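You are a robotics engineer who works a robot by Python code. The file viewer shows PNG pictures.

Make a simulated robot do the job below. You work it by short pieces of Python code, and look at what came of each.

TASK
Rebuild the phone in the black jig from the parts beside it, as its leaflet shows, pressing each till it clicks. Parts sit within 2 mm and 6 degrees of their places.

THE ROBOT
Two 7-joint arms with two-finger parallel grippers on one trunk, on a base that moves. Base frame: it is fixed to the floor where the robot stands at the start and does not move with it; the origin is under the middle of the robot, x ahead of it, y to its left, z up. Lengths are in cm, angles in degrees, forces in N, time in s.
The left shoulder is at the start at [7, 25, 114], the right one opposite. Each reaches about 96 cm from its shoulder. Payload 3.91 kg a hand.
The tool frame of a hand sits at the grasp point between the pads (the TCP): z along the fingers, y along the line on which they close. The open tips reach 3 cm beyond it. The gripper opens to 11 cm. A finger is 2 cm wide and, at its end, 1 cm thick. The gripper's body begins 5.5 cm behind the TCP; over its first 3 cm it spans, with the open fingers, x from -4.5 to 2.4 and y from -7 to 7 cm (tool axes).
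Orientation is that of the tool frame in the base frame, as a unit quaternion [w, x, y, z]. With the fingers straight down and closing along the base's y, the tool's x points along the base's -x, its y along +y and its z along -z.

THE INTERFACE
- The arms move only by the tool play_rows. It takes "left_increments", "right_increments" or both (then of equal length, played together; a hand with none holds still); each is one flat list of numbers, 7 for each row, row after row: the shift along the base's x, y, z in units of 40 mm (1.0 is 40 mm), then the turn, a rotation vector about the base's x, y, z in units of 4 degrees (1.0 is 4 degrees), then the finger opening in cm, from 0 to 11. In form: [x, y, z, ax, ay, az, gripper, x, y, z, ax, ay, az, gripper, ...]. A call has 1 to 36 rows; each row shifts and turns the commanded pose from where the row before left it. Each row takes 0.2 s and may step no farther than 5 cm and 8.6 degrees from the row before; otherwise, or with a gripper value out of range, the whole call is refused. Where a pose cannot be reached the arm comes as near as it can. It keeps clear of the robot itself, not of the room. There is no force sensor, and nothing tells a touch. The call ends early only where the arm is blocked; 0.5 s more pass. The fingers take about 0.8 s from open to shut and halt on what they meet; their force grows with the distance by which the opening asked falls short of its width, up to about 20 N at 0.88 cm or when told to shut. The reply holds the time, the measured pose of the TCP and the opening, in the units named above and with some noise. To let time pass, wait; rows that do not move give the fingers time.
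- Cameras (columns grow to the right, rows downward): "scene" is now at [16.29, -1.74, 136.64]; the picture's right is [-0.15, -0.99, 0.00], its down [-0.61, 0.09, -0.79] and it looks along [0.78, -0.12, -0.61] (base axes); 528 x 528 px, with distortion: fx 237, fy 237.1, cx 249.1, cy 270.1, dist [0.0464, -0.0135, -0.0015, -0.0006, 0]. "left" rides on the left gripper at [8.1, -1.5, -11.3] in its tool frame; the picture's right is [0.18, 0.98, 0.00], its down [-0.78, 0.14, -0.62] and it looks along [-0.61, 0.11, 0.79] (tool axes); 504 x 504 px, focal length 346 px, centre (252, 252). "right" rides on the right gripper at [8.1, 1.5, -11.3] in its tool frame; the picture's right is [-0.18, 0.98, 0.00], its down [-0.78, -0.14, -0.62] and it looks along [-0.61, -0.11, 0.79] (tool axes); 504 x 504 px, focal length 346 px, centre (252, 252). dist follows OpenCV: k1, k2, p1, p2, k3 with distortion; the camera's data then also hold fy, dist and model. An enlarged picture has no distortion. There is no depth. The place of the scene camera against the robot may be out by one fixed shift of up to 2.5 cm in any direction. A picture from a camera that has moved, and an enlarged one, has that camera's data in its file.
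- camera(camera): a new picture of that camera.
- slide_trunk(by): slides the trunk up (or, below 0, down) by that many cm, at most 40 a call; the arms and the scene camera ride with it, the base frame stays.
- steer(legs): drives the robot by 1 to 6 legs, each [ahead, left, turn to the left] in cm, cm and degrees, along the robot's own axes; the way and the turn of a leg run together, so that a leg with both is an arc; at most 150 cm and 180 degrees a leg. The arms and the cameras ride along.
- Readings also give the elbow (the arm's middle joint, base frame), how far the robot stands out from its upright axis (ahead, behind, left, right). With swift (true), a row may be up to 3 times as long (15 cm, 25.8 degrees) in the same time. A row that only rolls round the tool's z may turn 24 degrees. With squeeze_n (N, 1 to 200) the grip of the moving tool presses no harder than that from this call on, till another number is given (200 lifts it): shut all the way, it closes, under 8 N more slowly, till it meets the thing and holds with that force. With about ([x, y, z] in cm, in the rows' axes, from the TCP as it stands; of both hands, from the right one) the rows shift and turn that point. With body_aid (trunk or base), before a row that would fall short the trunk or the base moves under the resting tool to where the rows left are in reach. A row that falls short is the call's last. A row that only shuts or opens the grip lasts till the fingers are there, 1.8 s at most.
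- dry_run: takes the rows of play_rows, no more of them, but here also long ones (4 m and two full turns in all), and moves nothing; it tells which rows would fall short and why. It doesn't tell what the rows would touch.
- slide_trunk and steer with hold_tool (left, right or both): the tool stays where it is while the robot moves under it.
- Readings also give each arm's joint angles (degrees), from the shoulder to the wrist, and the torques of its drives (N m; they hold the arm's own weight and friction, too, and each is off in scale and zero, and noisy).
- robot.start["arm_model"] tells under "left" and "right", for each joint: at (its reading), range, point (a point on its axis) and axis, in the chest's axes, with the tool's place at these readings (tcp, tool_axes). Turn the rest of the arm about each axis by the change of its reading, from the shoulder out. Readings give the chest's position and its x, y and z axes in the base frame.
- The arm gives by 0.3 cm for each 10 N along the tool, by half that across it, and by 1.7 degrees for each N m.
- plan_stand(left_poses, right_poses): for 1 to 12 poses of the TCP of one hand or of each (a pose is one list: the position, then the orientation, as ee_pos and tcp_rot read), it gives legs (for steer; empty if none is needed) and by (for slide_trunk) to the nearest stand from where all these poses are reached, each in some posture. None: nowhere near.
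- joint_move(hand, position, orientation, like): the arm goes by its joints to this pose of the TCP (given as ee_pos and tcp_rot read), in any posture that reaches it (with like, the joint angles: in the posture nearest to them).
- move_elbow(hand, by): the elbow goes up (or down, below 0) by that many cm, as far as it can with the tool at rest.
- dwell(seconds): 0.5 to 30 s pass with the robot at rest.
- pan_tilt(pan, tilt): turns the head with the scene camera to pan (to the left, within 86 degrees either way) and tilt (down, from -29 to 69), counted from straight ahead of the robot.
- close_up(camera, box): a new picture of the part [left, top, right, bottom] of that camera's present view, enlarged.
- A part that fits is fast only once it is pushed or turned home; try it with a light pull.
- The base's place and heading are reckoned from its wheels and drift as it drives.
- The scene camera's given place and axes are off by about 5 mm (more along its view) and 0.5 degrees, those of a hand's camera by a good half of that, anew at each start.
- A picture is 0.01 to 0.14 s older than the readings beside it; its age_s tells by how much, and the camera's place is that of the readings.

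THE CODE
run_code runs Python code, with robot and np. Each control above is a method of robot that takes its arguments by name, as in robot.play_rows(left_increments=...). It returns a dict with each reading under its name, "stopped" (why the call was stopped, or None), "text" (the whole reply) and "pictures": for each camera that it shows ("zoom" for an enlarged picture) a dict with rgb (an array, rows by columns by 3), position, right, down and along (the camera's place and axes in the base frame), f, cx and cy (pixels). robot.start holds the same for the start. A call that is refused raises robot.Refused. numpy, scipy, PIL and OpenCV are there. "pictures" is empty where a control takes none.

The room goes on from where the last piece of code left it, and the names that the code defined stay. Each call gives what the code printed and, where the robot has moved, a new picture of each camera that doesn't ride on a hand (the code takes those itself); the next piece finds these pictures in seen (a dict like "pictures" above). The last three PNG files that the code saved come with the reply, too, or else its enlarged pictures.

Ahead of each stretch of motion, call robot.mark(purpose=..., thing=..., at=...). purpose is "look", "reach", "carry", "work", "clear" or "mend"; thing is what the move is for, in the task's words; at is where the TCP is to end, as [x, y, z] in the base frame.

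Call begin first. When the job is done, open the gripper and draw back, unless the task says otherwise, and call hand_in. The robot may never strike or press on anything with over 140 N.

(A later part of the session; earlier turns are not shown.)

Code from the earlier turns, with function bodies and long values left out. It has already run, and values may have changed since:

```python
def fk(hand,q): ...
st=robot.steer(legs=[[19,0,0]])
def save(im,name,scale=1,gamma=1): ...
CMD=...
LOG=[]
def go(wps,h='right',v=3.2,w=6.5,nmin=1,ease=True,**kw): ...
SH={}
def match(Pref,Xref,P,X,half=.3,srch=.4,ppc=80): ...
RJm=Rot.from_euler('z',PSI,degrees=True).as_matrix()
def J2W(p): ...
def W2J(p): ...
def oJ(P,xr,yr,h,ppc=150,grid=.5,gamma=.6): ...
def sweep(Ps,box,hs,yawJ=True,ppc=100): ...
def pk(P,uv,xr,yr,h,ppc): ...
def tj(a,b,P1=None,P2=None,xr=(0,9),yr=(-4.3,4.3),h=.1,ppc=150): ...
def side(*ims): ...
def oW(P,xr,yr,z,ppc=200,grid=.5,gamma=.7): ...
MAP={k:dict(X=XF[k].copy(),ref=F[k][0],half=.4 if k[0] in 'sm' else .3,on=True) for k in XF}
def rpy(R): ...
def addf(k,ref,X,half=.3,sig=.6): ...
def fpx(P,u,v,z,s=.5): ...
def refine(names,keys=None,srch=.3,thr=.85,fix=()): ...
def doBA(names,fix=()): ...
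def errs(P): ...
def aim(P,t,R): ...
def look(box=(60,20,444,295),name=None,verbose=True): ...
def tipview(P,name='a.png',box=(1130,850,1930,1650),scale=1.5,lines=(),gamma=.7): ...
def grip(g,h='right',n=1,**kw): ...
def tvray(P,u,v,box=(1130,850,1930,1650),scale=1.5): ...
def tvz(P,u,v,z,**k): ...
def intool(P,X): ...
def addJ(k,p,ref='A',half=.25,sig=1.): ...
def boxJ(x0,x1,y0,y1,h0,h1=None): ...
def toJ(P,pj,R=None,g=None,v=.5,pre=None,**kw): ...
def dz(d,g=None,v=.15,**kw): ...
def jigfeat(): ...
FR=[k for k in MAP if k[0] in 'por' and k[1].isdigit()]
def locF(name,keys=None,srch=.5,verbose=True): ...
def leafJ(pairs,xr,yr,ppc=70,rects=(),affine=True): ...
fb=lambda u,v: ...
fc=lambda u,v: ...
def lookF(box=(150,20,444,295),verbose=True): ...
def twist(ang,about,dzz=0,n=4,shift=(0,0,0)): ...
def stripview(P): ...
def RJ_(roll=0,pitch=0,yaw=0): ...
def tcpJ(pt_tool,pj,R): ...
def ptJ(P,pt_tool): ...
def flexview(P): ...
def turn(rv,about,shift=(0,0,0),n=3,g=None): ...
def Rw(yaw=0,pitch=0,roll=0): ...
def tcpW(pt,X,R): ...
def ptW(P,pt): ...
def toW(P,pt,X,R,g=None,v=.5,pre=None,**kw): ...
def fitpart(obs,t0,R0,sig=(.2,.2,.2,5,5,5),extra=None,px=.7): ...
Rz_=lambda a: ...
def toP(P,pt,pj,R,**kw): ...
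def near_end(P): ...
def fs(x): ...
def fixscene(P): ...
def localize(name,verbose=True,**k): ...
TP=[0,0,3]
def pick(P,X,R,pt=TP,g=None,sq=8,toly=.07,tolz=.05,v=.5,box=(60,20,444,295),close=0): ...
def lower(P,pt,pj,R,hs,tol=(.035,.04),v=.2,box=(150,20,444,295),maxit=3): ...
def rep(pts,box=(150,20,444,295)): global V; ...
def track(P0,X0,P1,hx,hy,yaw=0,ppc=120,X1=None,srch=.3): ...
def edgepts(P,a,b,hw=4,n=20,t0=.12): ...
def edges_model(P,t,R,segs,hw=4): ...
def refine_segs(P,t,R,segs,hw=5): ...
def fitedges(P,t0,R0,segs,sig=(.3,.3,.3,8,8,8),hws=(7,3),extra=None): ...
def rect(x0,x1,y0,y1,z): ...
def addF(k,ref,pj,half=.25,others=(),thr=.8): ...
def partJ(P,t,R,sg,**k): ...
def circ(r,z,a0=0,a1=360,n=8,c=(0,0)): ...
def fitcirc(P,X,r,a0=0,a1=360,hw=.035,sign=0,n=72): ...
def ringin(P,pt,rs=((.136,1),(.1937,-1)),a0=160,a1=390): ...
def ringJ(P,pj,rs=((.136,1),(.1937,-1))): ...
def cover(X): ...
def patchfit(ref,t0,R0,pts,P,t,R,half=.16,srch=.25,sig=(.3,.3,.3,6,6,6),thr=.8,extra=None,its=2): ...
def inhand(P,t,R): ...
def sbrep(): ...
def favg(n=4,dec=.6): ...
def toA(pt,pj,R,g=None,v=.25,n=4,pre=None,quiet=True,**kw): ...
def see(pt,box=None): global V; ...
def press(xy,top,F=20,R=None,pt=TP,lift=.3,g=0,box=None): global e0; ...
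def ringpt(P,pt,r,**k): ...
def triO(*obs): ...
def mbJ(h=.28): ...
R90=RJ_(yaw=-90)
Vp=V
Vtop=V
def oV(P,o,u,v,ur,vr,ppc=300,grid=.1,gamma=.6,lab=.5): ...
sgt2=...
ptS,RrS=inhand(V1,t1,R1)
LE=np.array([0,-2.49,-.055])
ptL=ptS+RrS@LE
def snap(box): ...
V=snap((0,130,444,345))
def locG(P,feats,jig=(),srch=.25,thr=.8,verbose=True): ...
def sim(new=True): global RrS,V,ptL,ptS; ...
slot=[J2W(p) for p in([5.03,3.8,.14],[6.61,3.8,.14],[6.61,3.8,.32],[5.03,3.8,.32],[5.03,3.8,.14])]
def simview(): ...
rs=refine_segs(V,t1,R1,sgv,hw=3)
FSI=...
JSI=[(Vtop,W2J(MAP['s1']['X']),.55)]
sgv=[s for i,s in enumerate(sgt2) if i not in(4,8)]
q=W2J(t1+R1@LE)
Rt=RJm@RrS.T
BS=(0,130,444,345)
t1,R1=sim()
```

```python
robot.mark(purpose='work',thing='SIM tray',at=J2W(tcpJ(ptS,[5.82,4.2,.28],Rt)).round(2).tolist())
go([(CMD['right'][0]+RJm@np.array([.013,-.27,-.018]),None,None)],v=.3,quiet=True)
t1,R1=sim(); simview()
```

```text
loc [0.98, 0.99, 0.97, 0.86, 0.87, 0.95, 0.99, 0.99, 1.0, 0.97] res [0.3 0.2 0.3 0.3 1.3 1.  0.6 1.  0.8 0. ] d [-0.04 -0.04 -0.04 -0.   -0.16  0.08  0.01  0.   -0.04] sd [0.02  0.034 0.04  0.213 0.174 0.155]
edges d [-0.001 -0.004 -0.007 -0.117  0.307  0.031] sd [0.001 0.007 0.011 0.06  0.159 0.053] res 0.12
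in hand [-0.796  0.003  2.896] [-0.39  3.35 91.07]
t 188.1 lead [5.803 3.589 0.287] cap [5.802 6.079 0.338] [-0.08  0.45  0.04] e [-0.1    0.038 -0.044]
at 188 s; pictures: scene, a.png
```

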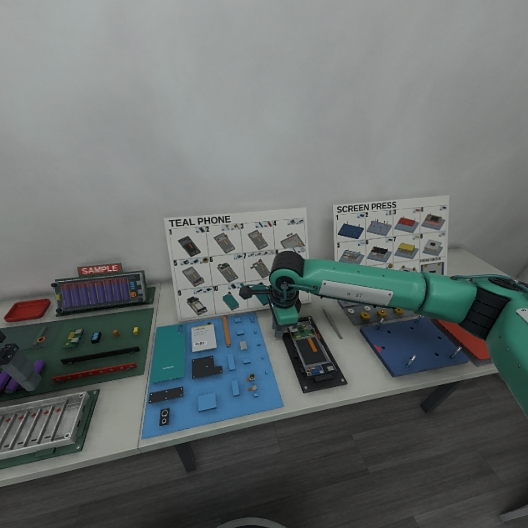

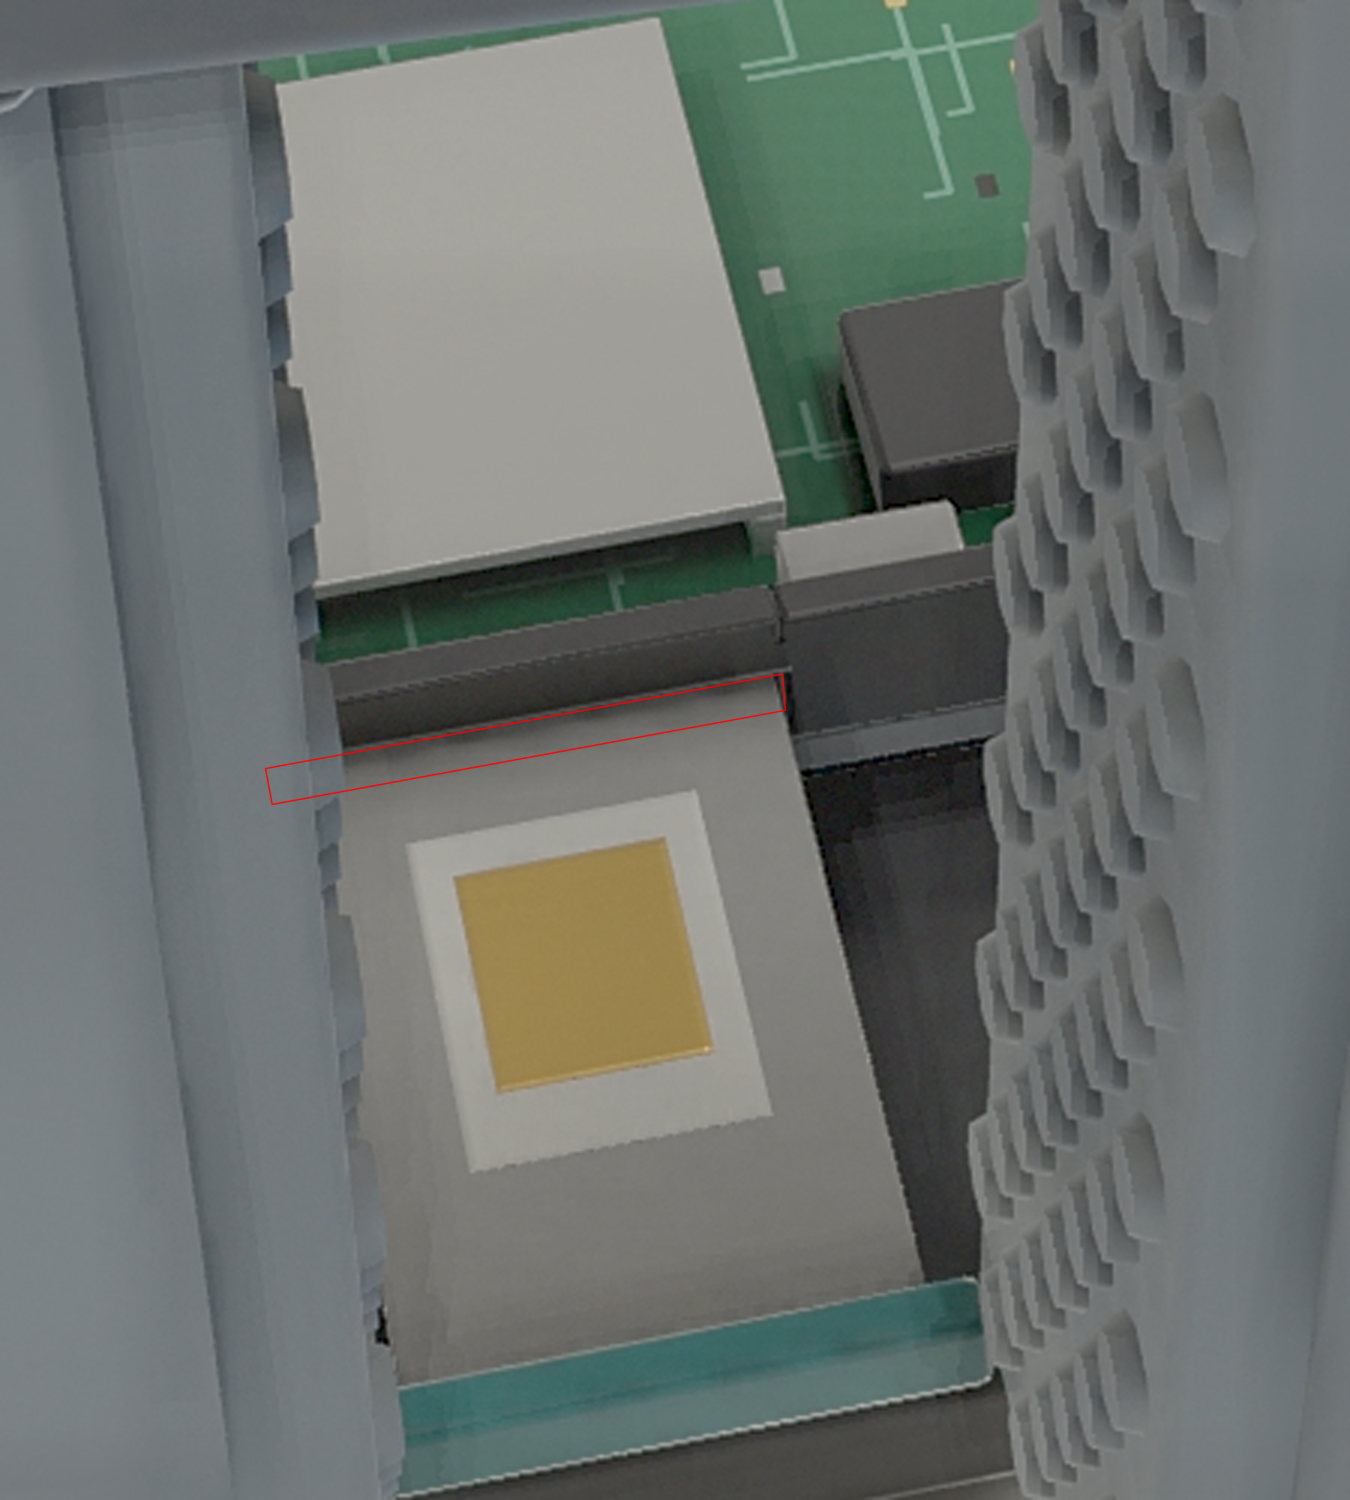

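```python
sgv=[sgt2[i] for i in(2,3,5,6,7,9,10)]+[(np.array([-.752,-1.6,0]),np.array([-.752,-.2,0]))]
p0=CMD['right'][0].copy()
go([(p0+RJm@np.array([.005,-.1,-.03]),None,None),(p0+RJm@np.array([.005,-.55,-.03]),None,None)],v=.3,quiet=True)
V=snap(BS); locG(V,FSI,JSI); print(ptJ(V,ptL),ptJ(V,ptS),rpy(RJm.T@V['T'][1]),errs(V)[0]); simview()
```

```text
loc [0.98, 0.99, 0.54, 0.56, 0.83, 0.96, 0.99, 0.99, 1.0, 0.97] res [0.4 0.2 1.  1.2 0.5 1.1 0.9 0.1] d [-0.02  0.01 -0.03 -0.02 -0.03  0.23  0.05  0.06  0.25] sd [0.018 0.033 0.038 0.225 0.17  0.145]
[5.781 3.108 0.238] [5.771 5.598 0.286] [  2.79   0.29 -90.85] [-0.137  0.108 -0.066]
at 189 s; pictures: scene, a.png
```

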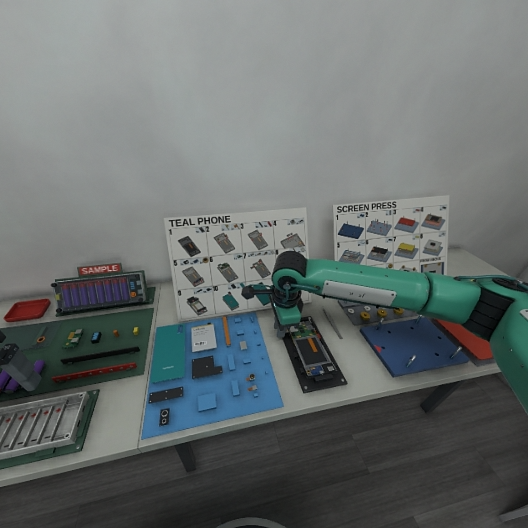

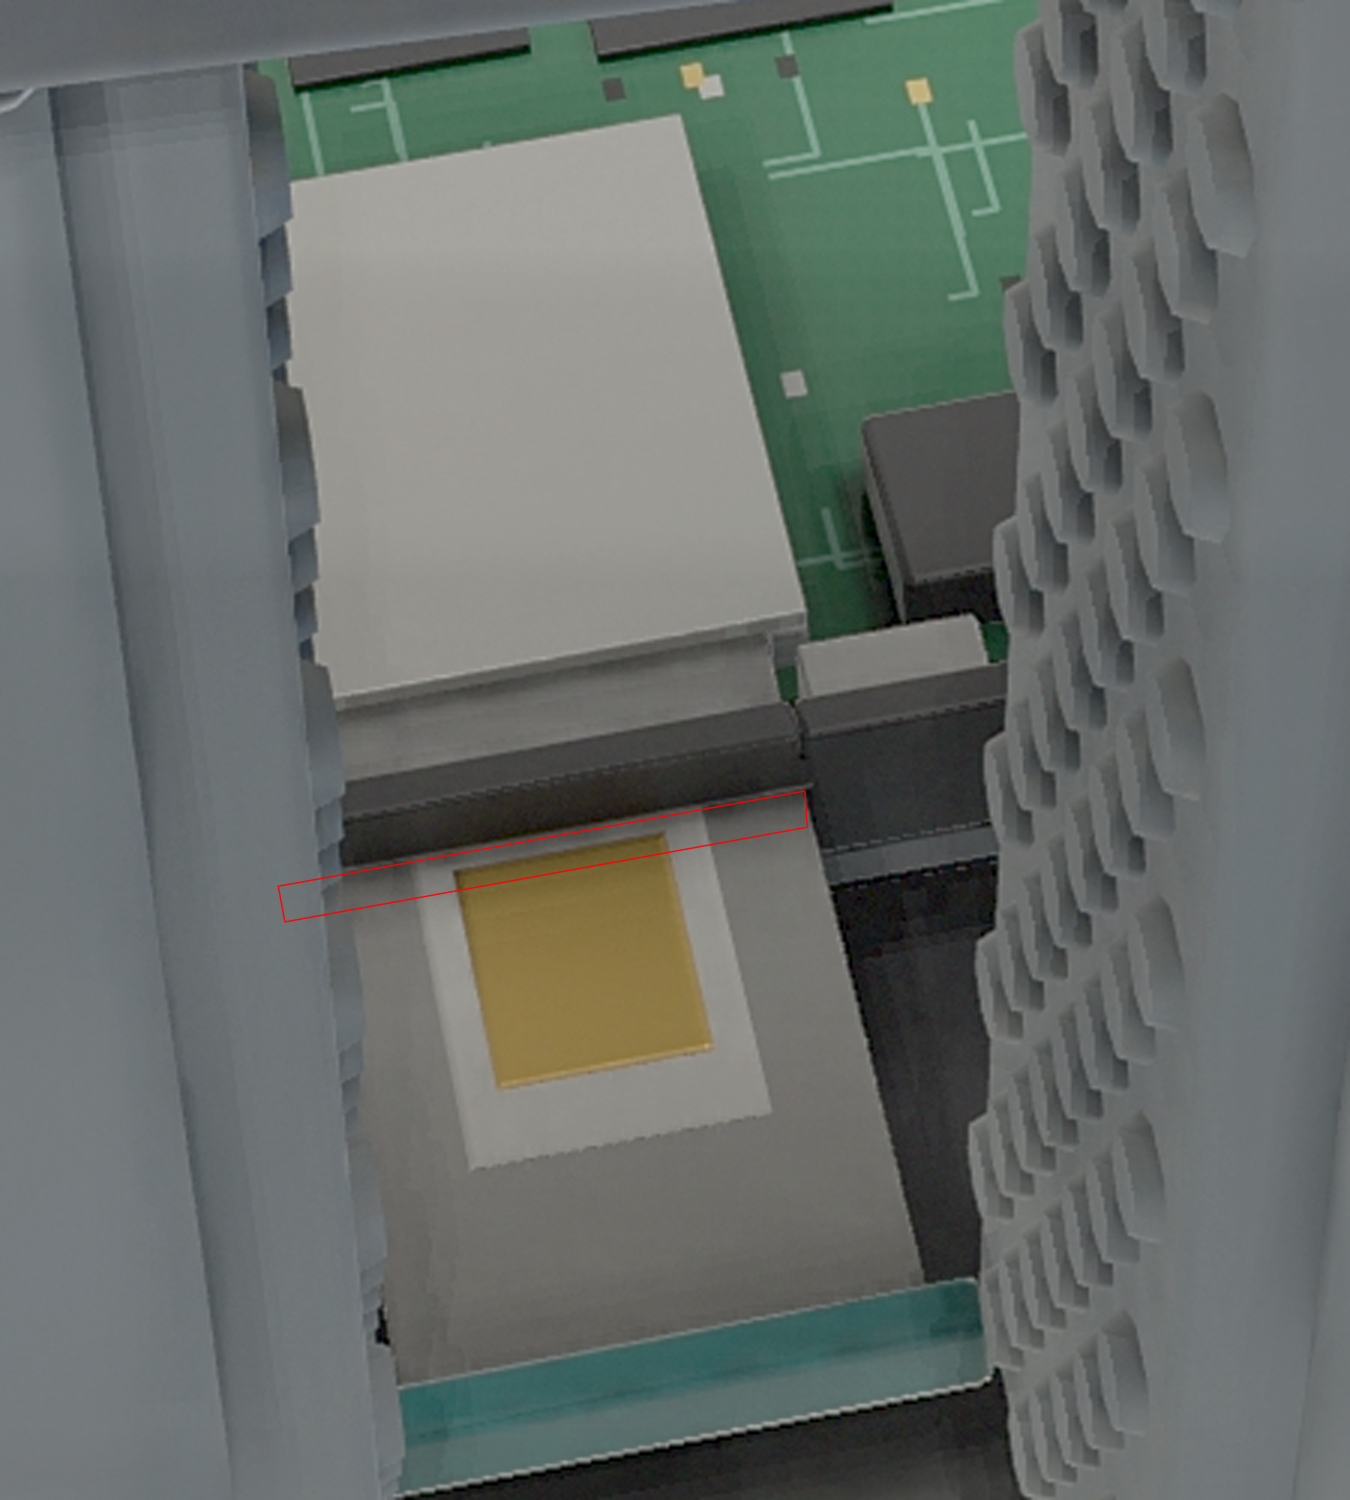

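```python
p0=CMD['right'][0].copy()
go([(p0+RJm@np.array([.025,-.1,.01]),None,None),(p0+RJm@np.array([.03,-1.43,.01]),None,None)],v=.35,quiet=True)
FSI2=[(Vtop,(4.72,2.1,.14),.13),(Vtop,(5.22,.03,.14),.16),(Vtop,(4.8,.72,.14),.16),(Vtop,(4.9,-1.0,.14),.2),(Vtop,(-6.69,3.0,.35),.34),(Vtop,(-4.92,2.75,0),.2),(SH['A'],(-4.92,2.75,0),.2),(Vtop,(-6.2,.4,.19),.25)]
V=snap(BS); locG(V,FSI2,JSI); print(ptJ(V,ptL),ptJ(V,ptS),rpy(RJm.T@V['T'][1]),errs(V)[0]); simview()
```

```text
loc [0.97, 1.0, 0.98, 0.11, 0.96, 0.99, 0.99, 0.98, 0.98] res [0.2 0.2 0.3 0.6 0.2 1.6 0.2 0.1] d [-0.07  0.06 -0.04  0.02 -0.13  0.97  0.03  0.1   0.76] sd [0.011 0.019 0.021 0.131 0.098 0.083]
[5.819 1.852 0.246] [5.78  4.342 0.296] [  2.87   0.33 -90.18] [-0.18   0.275 -0.066]
at 191 s; pictures: scene, a.png
```

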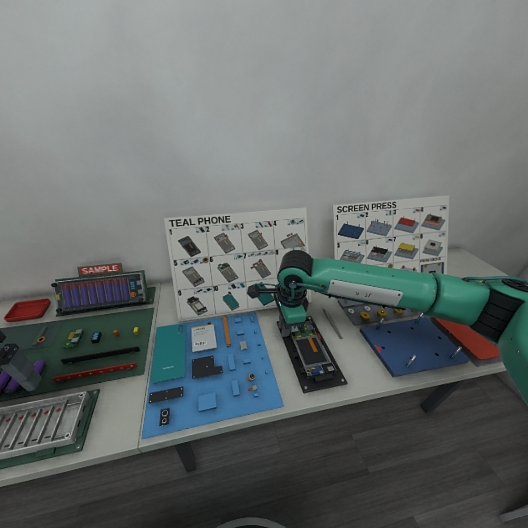

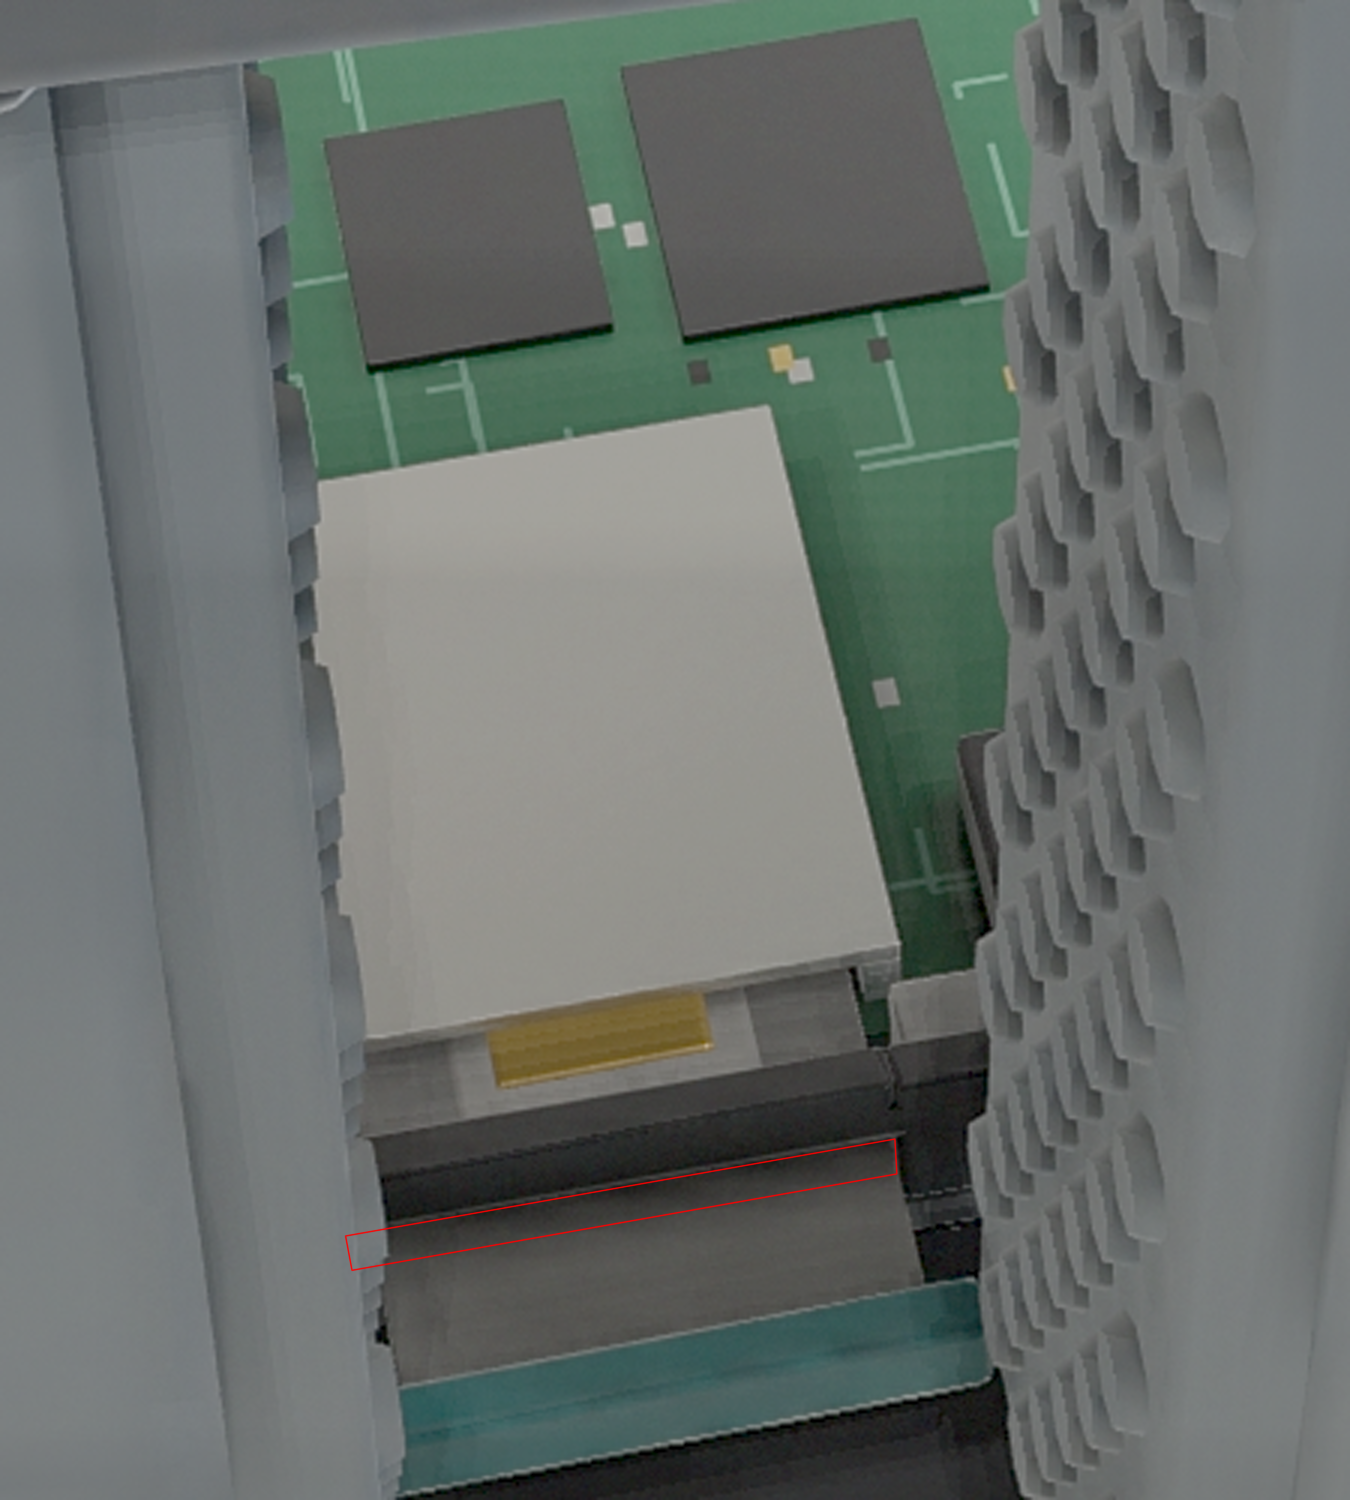

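```python
grip(2.25,squeeze_n=20,quiet=True)
e=np.array([-.15,.2,-.07])
robot.mark(purpose='work',thing='SIM tray',at=J2W([5.82,5.0,3.08]).round(2).tolist())
pb=J2W([5.82,5.85,3.1])-e
go([(pb,R90,None)],v=.5,quiet=True); grip(0,squeeze_n=20,quiet=True)
V=snap(BS); locG(V,FSI2,JSI); print(W2J(V['T'][0]),rpy(RJm.T@V['T'][1]),errs(V)[0])
tipview(V,'a.png',box=(1130,1050,1930,1750),scale=1.8,gamma=.5,lines=[(slot,(255,0,0))])
```

```text
loc [0.0, 0.0, 0.0, 0.22, 0.96, 0.99, 0.99, 0.98, 0.98] res [0.2 0.5 1.3 0.6 0. ] d [-0.15  0.13 -0.   -0.02 -0.22  0.81  0.01  0.06  0.61] sd [0.032 0.035 0.043 0.166 0.18  0.152]
[5.781 5.777 3.093] [  0.14  -0.04 -89.11] [-0.185  0.125 -0.077]
at 193 s; pictures: scene, a.png
```

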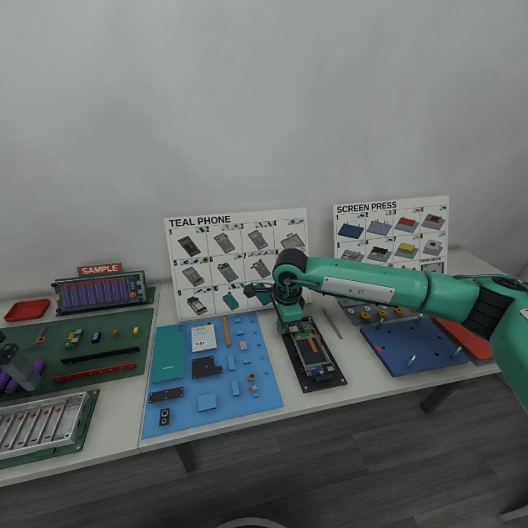

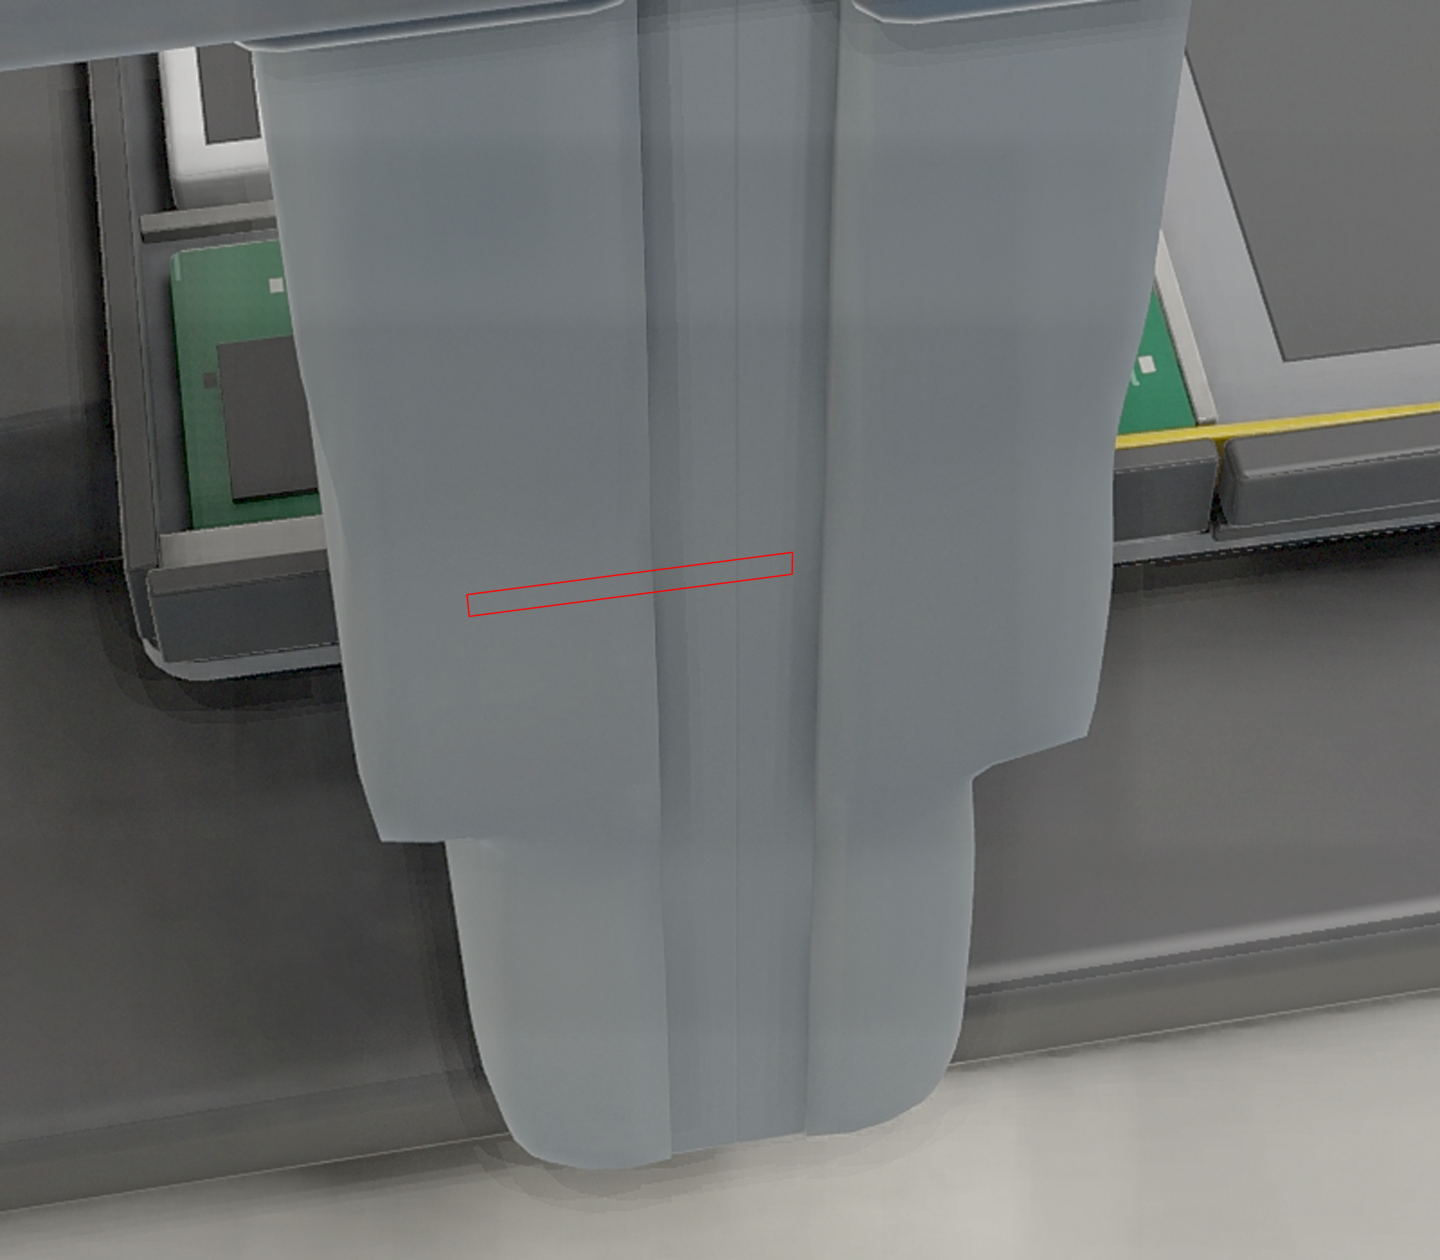

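```python
FSI3=[(Vtop,(7.35,1.7,.14),.14),(Vtop,(7.75,2.25,.14),.14),(Vtop,(3.03,2.85,.14),.13),(Vtop,(2.3,2.78,0),.2),(Vtop,(-6.69,3.0,.35),.34),(Vtop,(-4.92,2.75,0),.2),(Vtop,(-6.2,.4,.19),.25),(Vp,(7.75,2.25,.14),.14)]
locG(V,FSI3,JSI); print(W2J(V['T'][0]),rpy(RJm.T@V['T'][1]),errs(V)[0]); y0=W2J(V['T'][0])[1]; ey0=errs(V)[0][1]
go([(CMD['right'][0]+RJm@np.array([.02,4.88-y0,0]),None,None)],v=.25,quiet=True)
def side_rep():
    global V
    V=snap(BS); locF(V['name'],keys=[k for k in FR if MAP[k]['on']],verbose=True); print('free',W2J(V['T'][0])); locG(V,FSI3,JSI); print(st['time'],W2J(V['T'][0]),'tip edge',ptJ(V,[-1.03,0,2.85]),rpy(RJm.T@V['T'][1]),errs(V)[0],st['right_joint torques'])
side_rep()
tipview(V,'a.png',box=(1130,1050,1930,1750),scale=1.5,gamma=.5,lines=[(slot,(255,0,0))])
```

```text
loc [0.43, 0.78, 0.95, 1.0, 0.96, 1.0, 0.99, 0.51, 0.98] res [0.4 0.3 0.1 0.2 0.3 0.1] d [-0.13  0.14 -0.03 -0.05 -0.03  0.83  0.02  0.08  0.72] sd [0.007 0.029 0.033 0.147 0.123 0.089]
[5.802 5.792 3.064] [ -0.05  -0.07 -89.09] [-0.165  0.141 -0.106]
v145 frame: n 8 res 0.8 J [5.794 5.031 3.035] rpy [ -0.16   0.32 -89.04] d prior [-0.08  0.09  0.05  0.09  0.12  0.83]
free [5.794 5.031 3.035]
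loc [0.41, 0.72, 0.99, 1.0, 0.96, 0.99, 0.98, 0.43, 0.99] res [0.4 0.3 0.2 0.5 0.5 0.1] d [-0.09  0.1   0.04 -0.1   0.04  0.86  0.01  0.08  0.82] sd [0.006 0.028 0.036 0.153 0.131 0.09 ]
194.5 [5.784 5.037 3.022] tip edge [5.797 4.013 0.17 ] [ -0.08   0.13 -89.01] [-0.211  0.296 -0.148] [21.58, 3.57, 9.96, 2.35, -0.31, 0.47, -0.02]
at 195 s; pictures: scene, a.png
```

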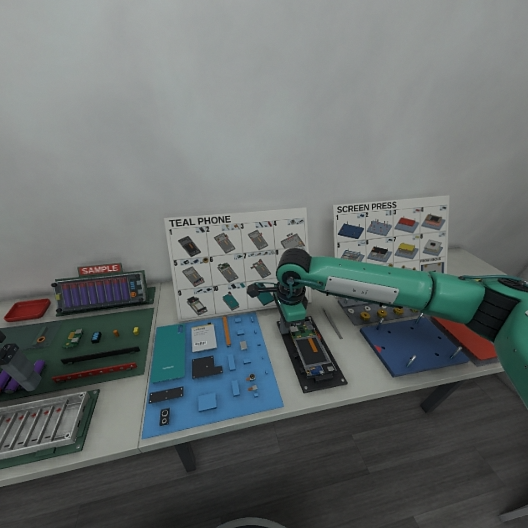

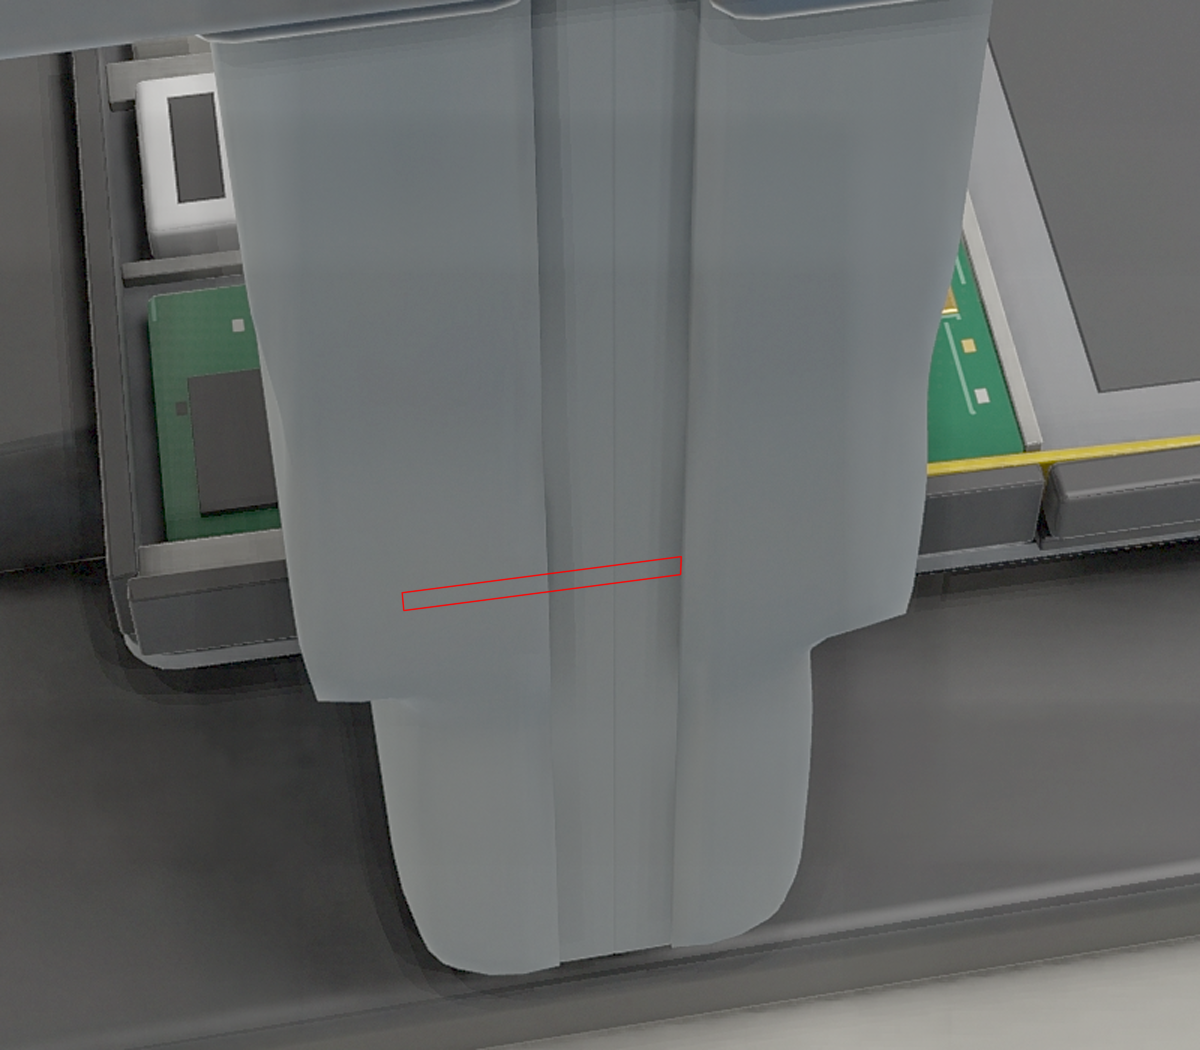

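```python
go([(CMD['right'][0]+RJm@np.array([0,-.2,0]),None,None)],v=.15,quiet=True); side_rep()
tipview(V,'a.png',box=(1130,1050,1930,1750),scale=1.5,gamma=.5,lines=[(slot,(255,0,0))])
```

```text
v146 frame: n 8 res 0.8 J [5.79  4.965 3.064] rpy [ -0.16   0.43 -88.97] d prior [-0.05  0.07 -0.08  0.08  0.15  0.9 ]
free [5.79  4.965 3.064]
loc [0.38, 0.79, 0.98, 1.0, 0.96, 0.99, 0.98, 0.53, 0.99] res [0.4 0.3 0.2 0.4 0.3 0.1] d [-0.06  0.11 -0.05 -0.1  -0.08  1.01  0.02  0.1   0.82] sd [0.006 0.028 0.035 0.15  0.129 0.087]
195.5 [5.78  5.    3.095] tip edge [5.803 3.982 0.24 ] [  0.06   0.23 -88.86] [-0.223  0.458 -0.075] [20.86, 4.91, 9.33, 2.47, -0.47, 1.05, 0.08]
at 195 s; pictures: scene, a.png
```

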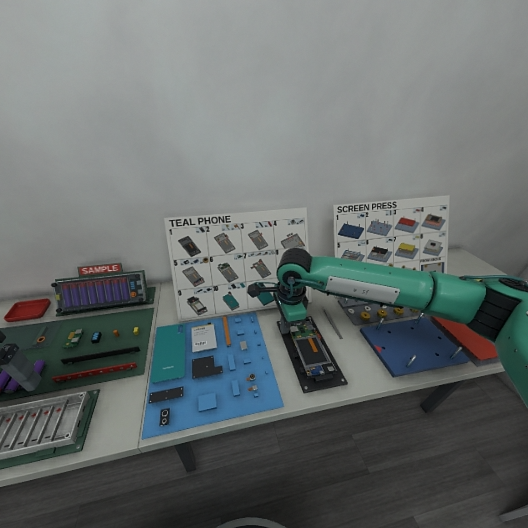

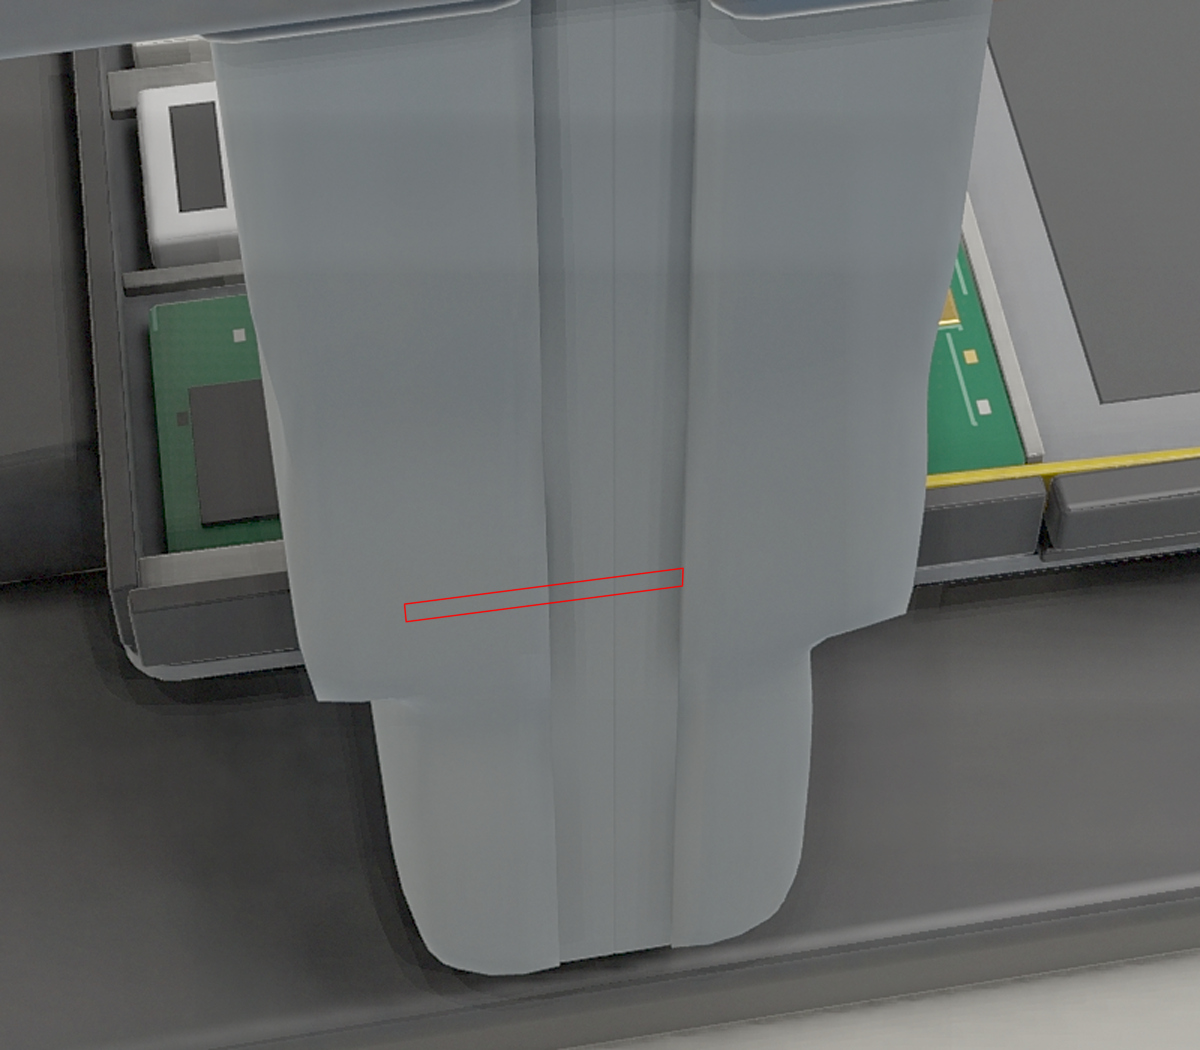

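```python
def force(a,b,pt=TP):
    A,B=LOG[a][2],LOG[b][2]; q=np.array(B['right_joint angles']); dt=np.array(B['right_joint torques'])-A['right_joint torques']
    def P(q):
        t,R=fk('right',q,B)[:2]; return t+R@np.array(pt,float)
    J=np.array([(P(q+np.eye(7)[i]*.01)-P(q))/np.radians(.01)/100 for i in range(7)])
    w=np.array([1,1,1,1.5,5,5,5.])[:,None]; F_=np.linalg.lstsq(-J*w,dt*w[:,0],rcond=None)[0]; print(dt.round(2),J.round(2).tolist(),'F',F_.round(1))
for i in range(-6,0): print(LOG[i][0],LOG[i][2]['right_joint torques'])
try: force(-3,-2); force(-3,-1)
except Exception as e: print(e)
```

```text
190.6 [20.55, 3.69, 9.03, 1.97, -0.28, 0.24, -0.03]
191.2 [20.96, 2.2, 9.95, 3.06, -0.07, -0.19, 0.1]
192.4 [21.38, 2.41, 9.97, 3.42, -0.12, -0.14, 0.06]
193.0 [21.7, 2.02, 10.07, 3.38, -0.08, -0.09, 0.07]
194.5 [21.58, 3.57, 9.96, 2.35, -0.31, 0.47, -0.02]
195.5 [20.86, 4.91, 9.33, 2.47, -0.47, 1.05, 0.08]
fk() takes 2 positional arguments but 3 were given
at 195 s; pictures: none, as the robot has not moved
```

```python
def force(a,b,pt=TP,hand='right'):
    A,B=LOG[a][2],LOG[b][2]; q=np.array(B[hand+'_joint angles']); dt=np.array(B[hand+'_joint torques'])-A[hand+'_joint torques']
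    def P(q):
        t,R=fk(hand,q)[:2]; return t+R@np.array(pt,float)
    J=np.array([(P(q+np.eye(7)[i]*.01)-P(q))/np.radians(.01)/100 for i in range(7)])
    w=np.array([1,1,1,1.5,5,5,5.])[:,None]; F_=np.linalg.lstsq(-J*w,dt*w[:,0],rcond=None)[0]; print(B['time'],dt.round(2),'F',F_.round(1),'res',(dt+J@F_).round(2)); return J
J=force(-3,-2); force(-3,-1); print(J.round(2))
for i in range(len(LOG)):
    if abs(LOG[i][0]-179.7)<.06 or abs(LOG[i][0]-110.6)<.06 or abs(LOG[i][0]-151.9)<.06 or abs(LOG[i][0]-161.9)<.06: force(i-1,i)
```

```text
194.5 [-0.12  1.55 -0.11 -1.03 -0.23  0.56 -0.09] F [-0.   2.8  0.1] res [-0.06 -0.04  0.27 -0.36  0.06  0.   -0.09]
195.5 [-0.84  2.89 -0.74 -0.91 -0.39  1.14  0.01] F [0.8 5.3 0.6] res [-0.28 -0.03  0.3   0.12 -0.03  0.01  0.01]
[[ 0.32  0.    0.48]
 [ 0.08 -0.56 -0.02]
 [ 0.23  0.12  0.37]
 [-0.29  0.22  0.09]
 [-0.2   0.1  -0.  ]
 [-0.1  -0.2  -0.  ]
 [-0.    0.   -0.  ]]
110.6 [-4.89 -0.22 -2.21 -1.69 -0.05 -0.23  0.02] F [-1.3 -0.5  9.6] res [-0.54 -0.08  1.03 -0.83  0.12  0.01  0.02]
151.9 [-5.61  0.58 -4.71 -2.01 -0.37 -0.17 -0.06] F [-2.   0.  16.8] res [-0.1   0.55  0.06  0.1  -0.   -0.04 -0.06]
161.9 [-3.31 -0.39 -4.07 -2.54 -0.5  -0.13 -0.03] F [-2.8 -0.2 13.5] res [ 0.66 -0.69 -0.55 -0.34  0.05  0.03 -0.03]
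179.7 [-6.23 -1.1  -4.8  -1.89 -0.1  -0.2  -0.01] F [-1.3 -0.7 14.2] res [ 0.15 -0.84  0.07 -0.53  0.04  0.06 -0.01]
at 195 s; pictures: none, as the robot has not moved
```

```python
go([(CMD['right'][0]+RJm@np.array([0,-.45,0]),None,None)],v=.15,quiet=True); side_rep(); force(-4,-1)
tipview(V,'a.png',box=(1130,1050,1930,1750),scale=1.5,gamma=.5,lines=[(slot,(255,0,0))])
```

```text
v147 frame: n 7 res 0.7 J [5.776 4.911 3.075] rpy [ -0.11   1.   -88.68] d prior [ 0.02  0.09 -0.03  0.14  0.13  0.97]
free [5.776 4.911 3.075]
loc [0.35, 0.74, 0.99, 1.0, 0.97, 0.97, 0.98, 0.45, 0.0] res [0.3 0.4 0.2 0.5 0.3] d [ 0.01  0.12 -0.   -0.07 -0.1   1.07  0.    0.    0.  ] sd [0.006 0.027 0.035 0.149 0.129 0.085]
196.5 [5.766 4.949 3.106] tip edge [5.796 3.959 0.242] [  0.1    0.78 -88.58] [-0.257  0.857 -0.064] [21.23, 10.74, 9.11, -0.88, -1.37, 2.61, 0.01]
196.5 [-0.47  8.72 -0.96 -4.26 -1.29  2.7  -0.06] F [-0.4 14.2  0.6] res [-0.28  0.75  0.85 -0.87  0.18 -0.06 -0.06]
at 197 s; pictures: scene, a.png
```

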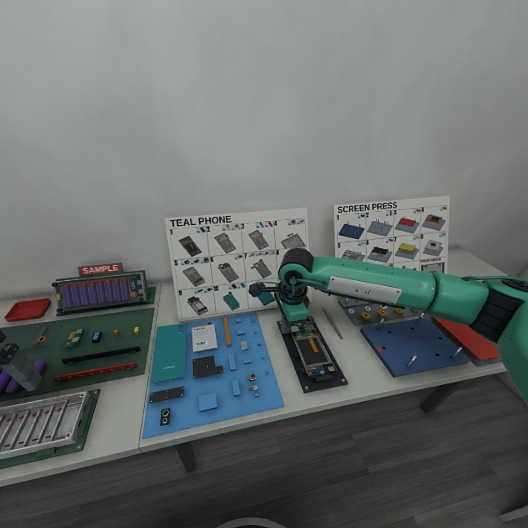

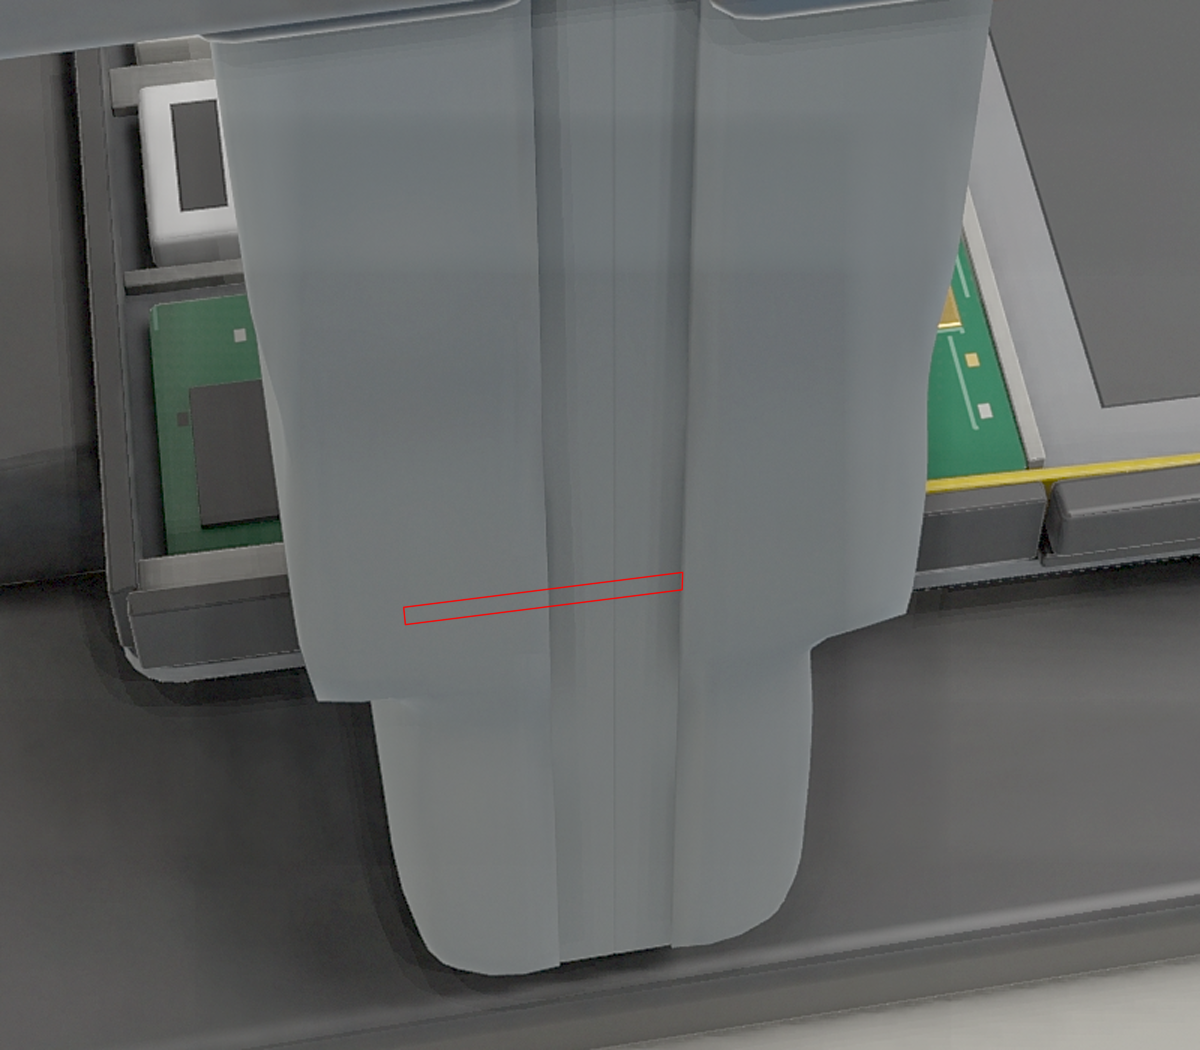

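```python
robot.mark(purpose='clear',thing='SIM tray',at=(CMD['right'][0]+[0,1.2,2]).round(2).tolist())
p0=CMD['right'][0].copy()
go([(p0+RJm@np.array([0,1.0,0]),None,None),(p0+RJm@np.array([0,1.1,.5]),None,.3),(p0+RJm@np.array([0,1.1,2.0]),None,3.0)],v=.7,quiet=True)
V=lookF(BS); print(errs(V)[0]); Vsim=V
save(side(oJ(V,(4.4,7.2),(2.8,4.6),.39,400,.1,.5),tipview(V,None,box=(1230,1050,1830,1650),scale=1.8,gamma=.5)),'a.png')
```

```text
v148 frame: n 12 res 0.3 J [5.772 5.48  5.091] rpy [  0.07  -0.26 -88.91] d prior [-0.1   0.11 -0.02  0.12 -0.22  1.02]
[-0.222  0.288 -0.079]
at 198 s; pictures: scene, a.png
```

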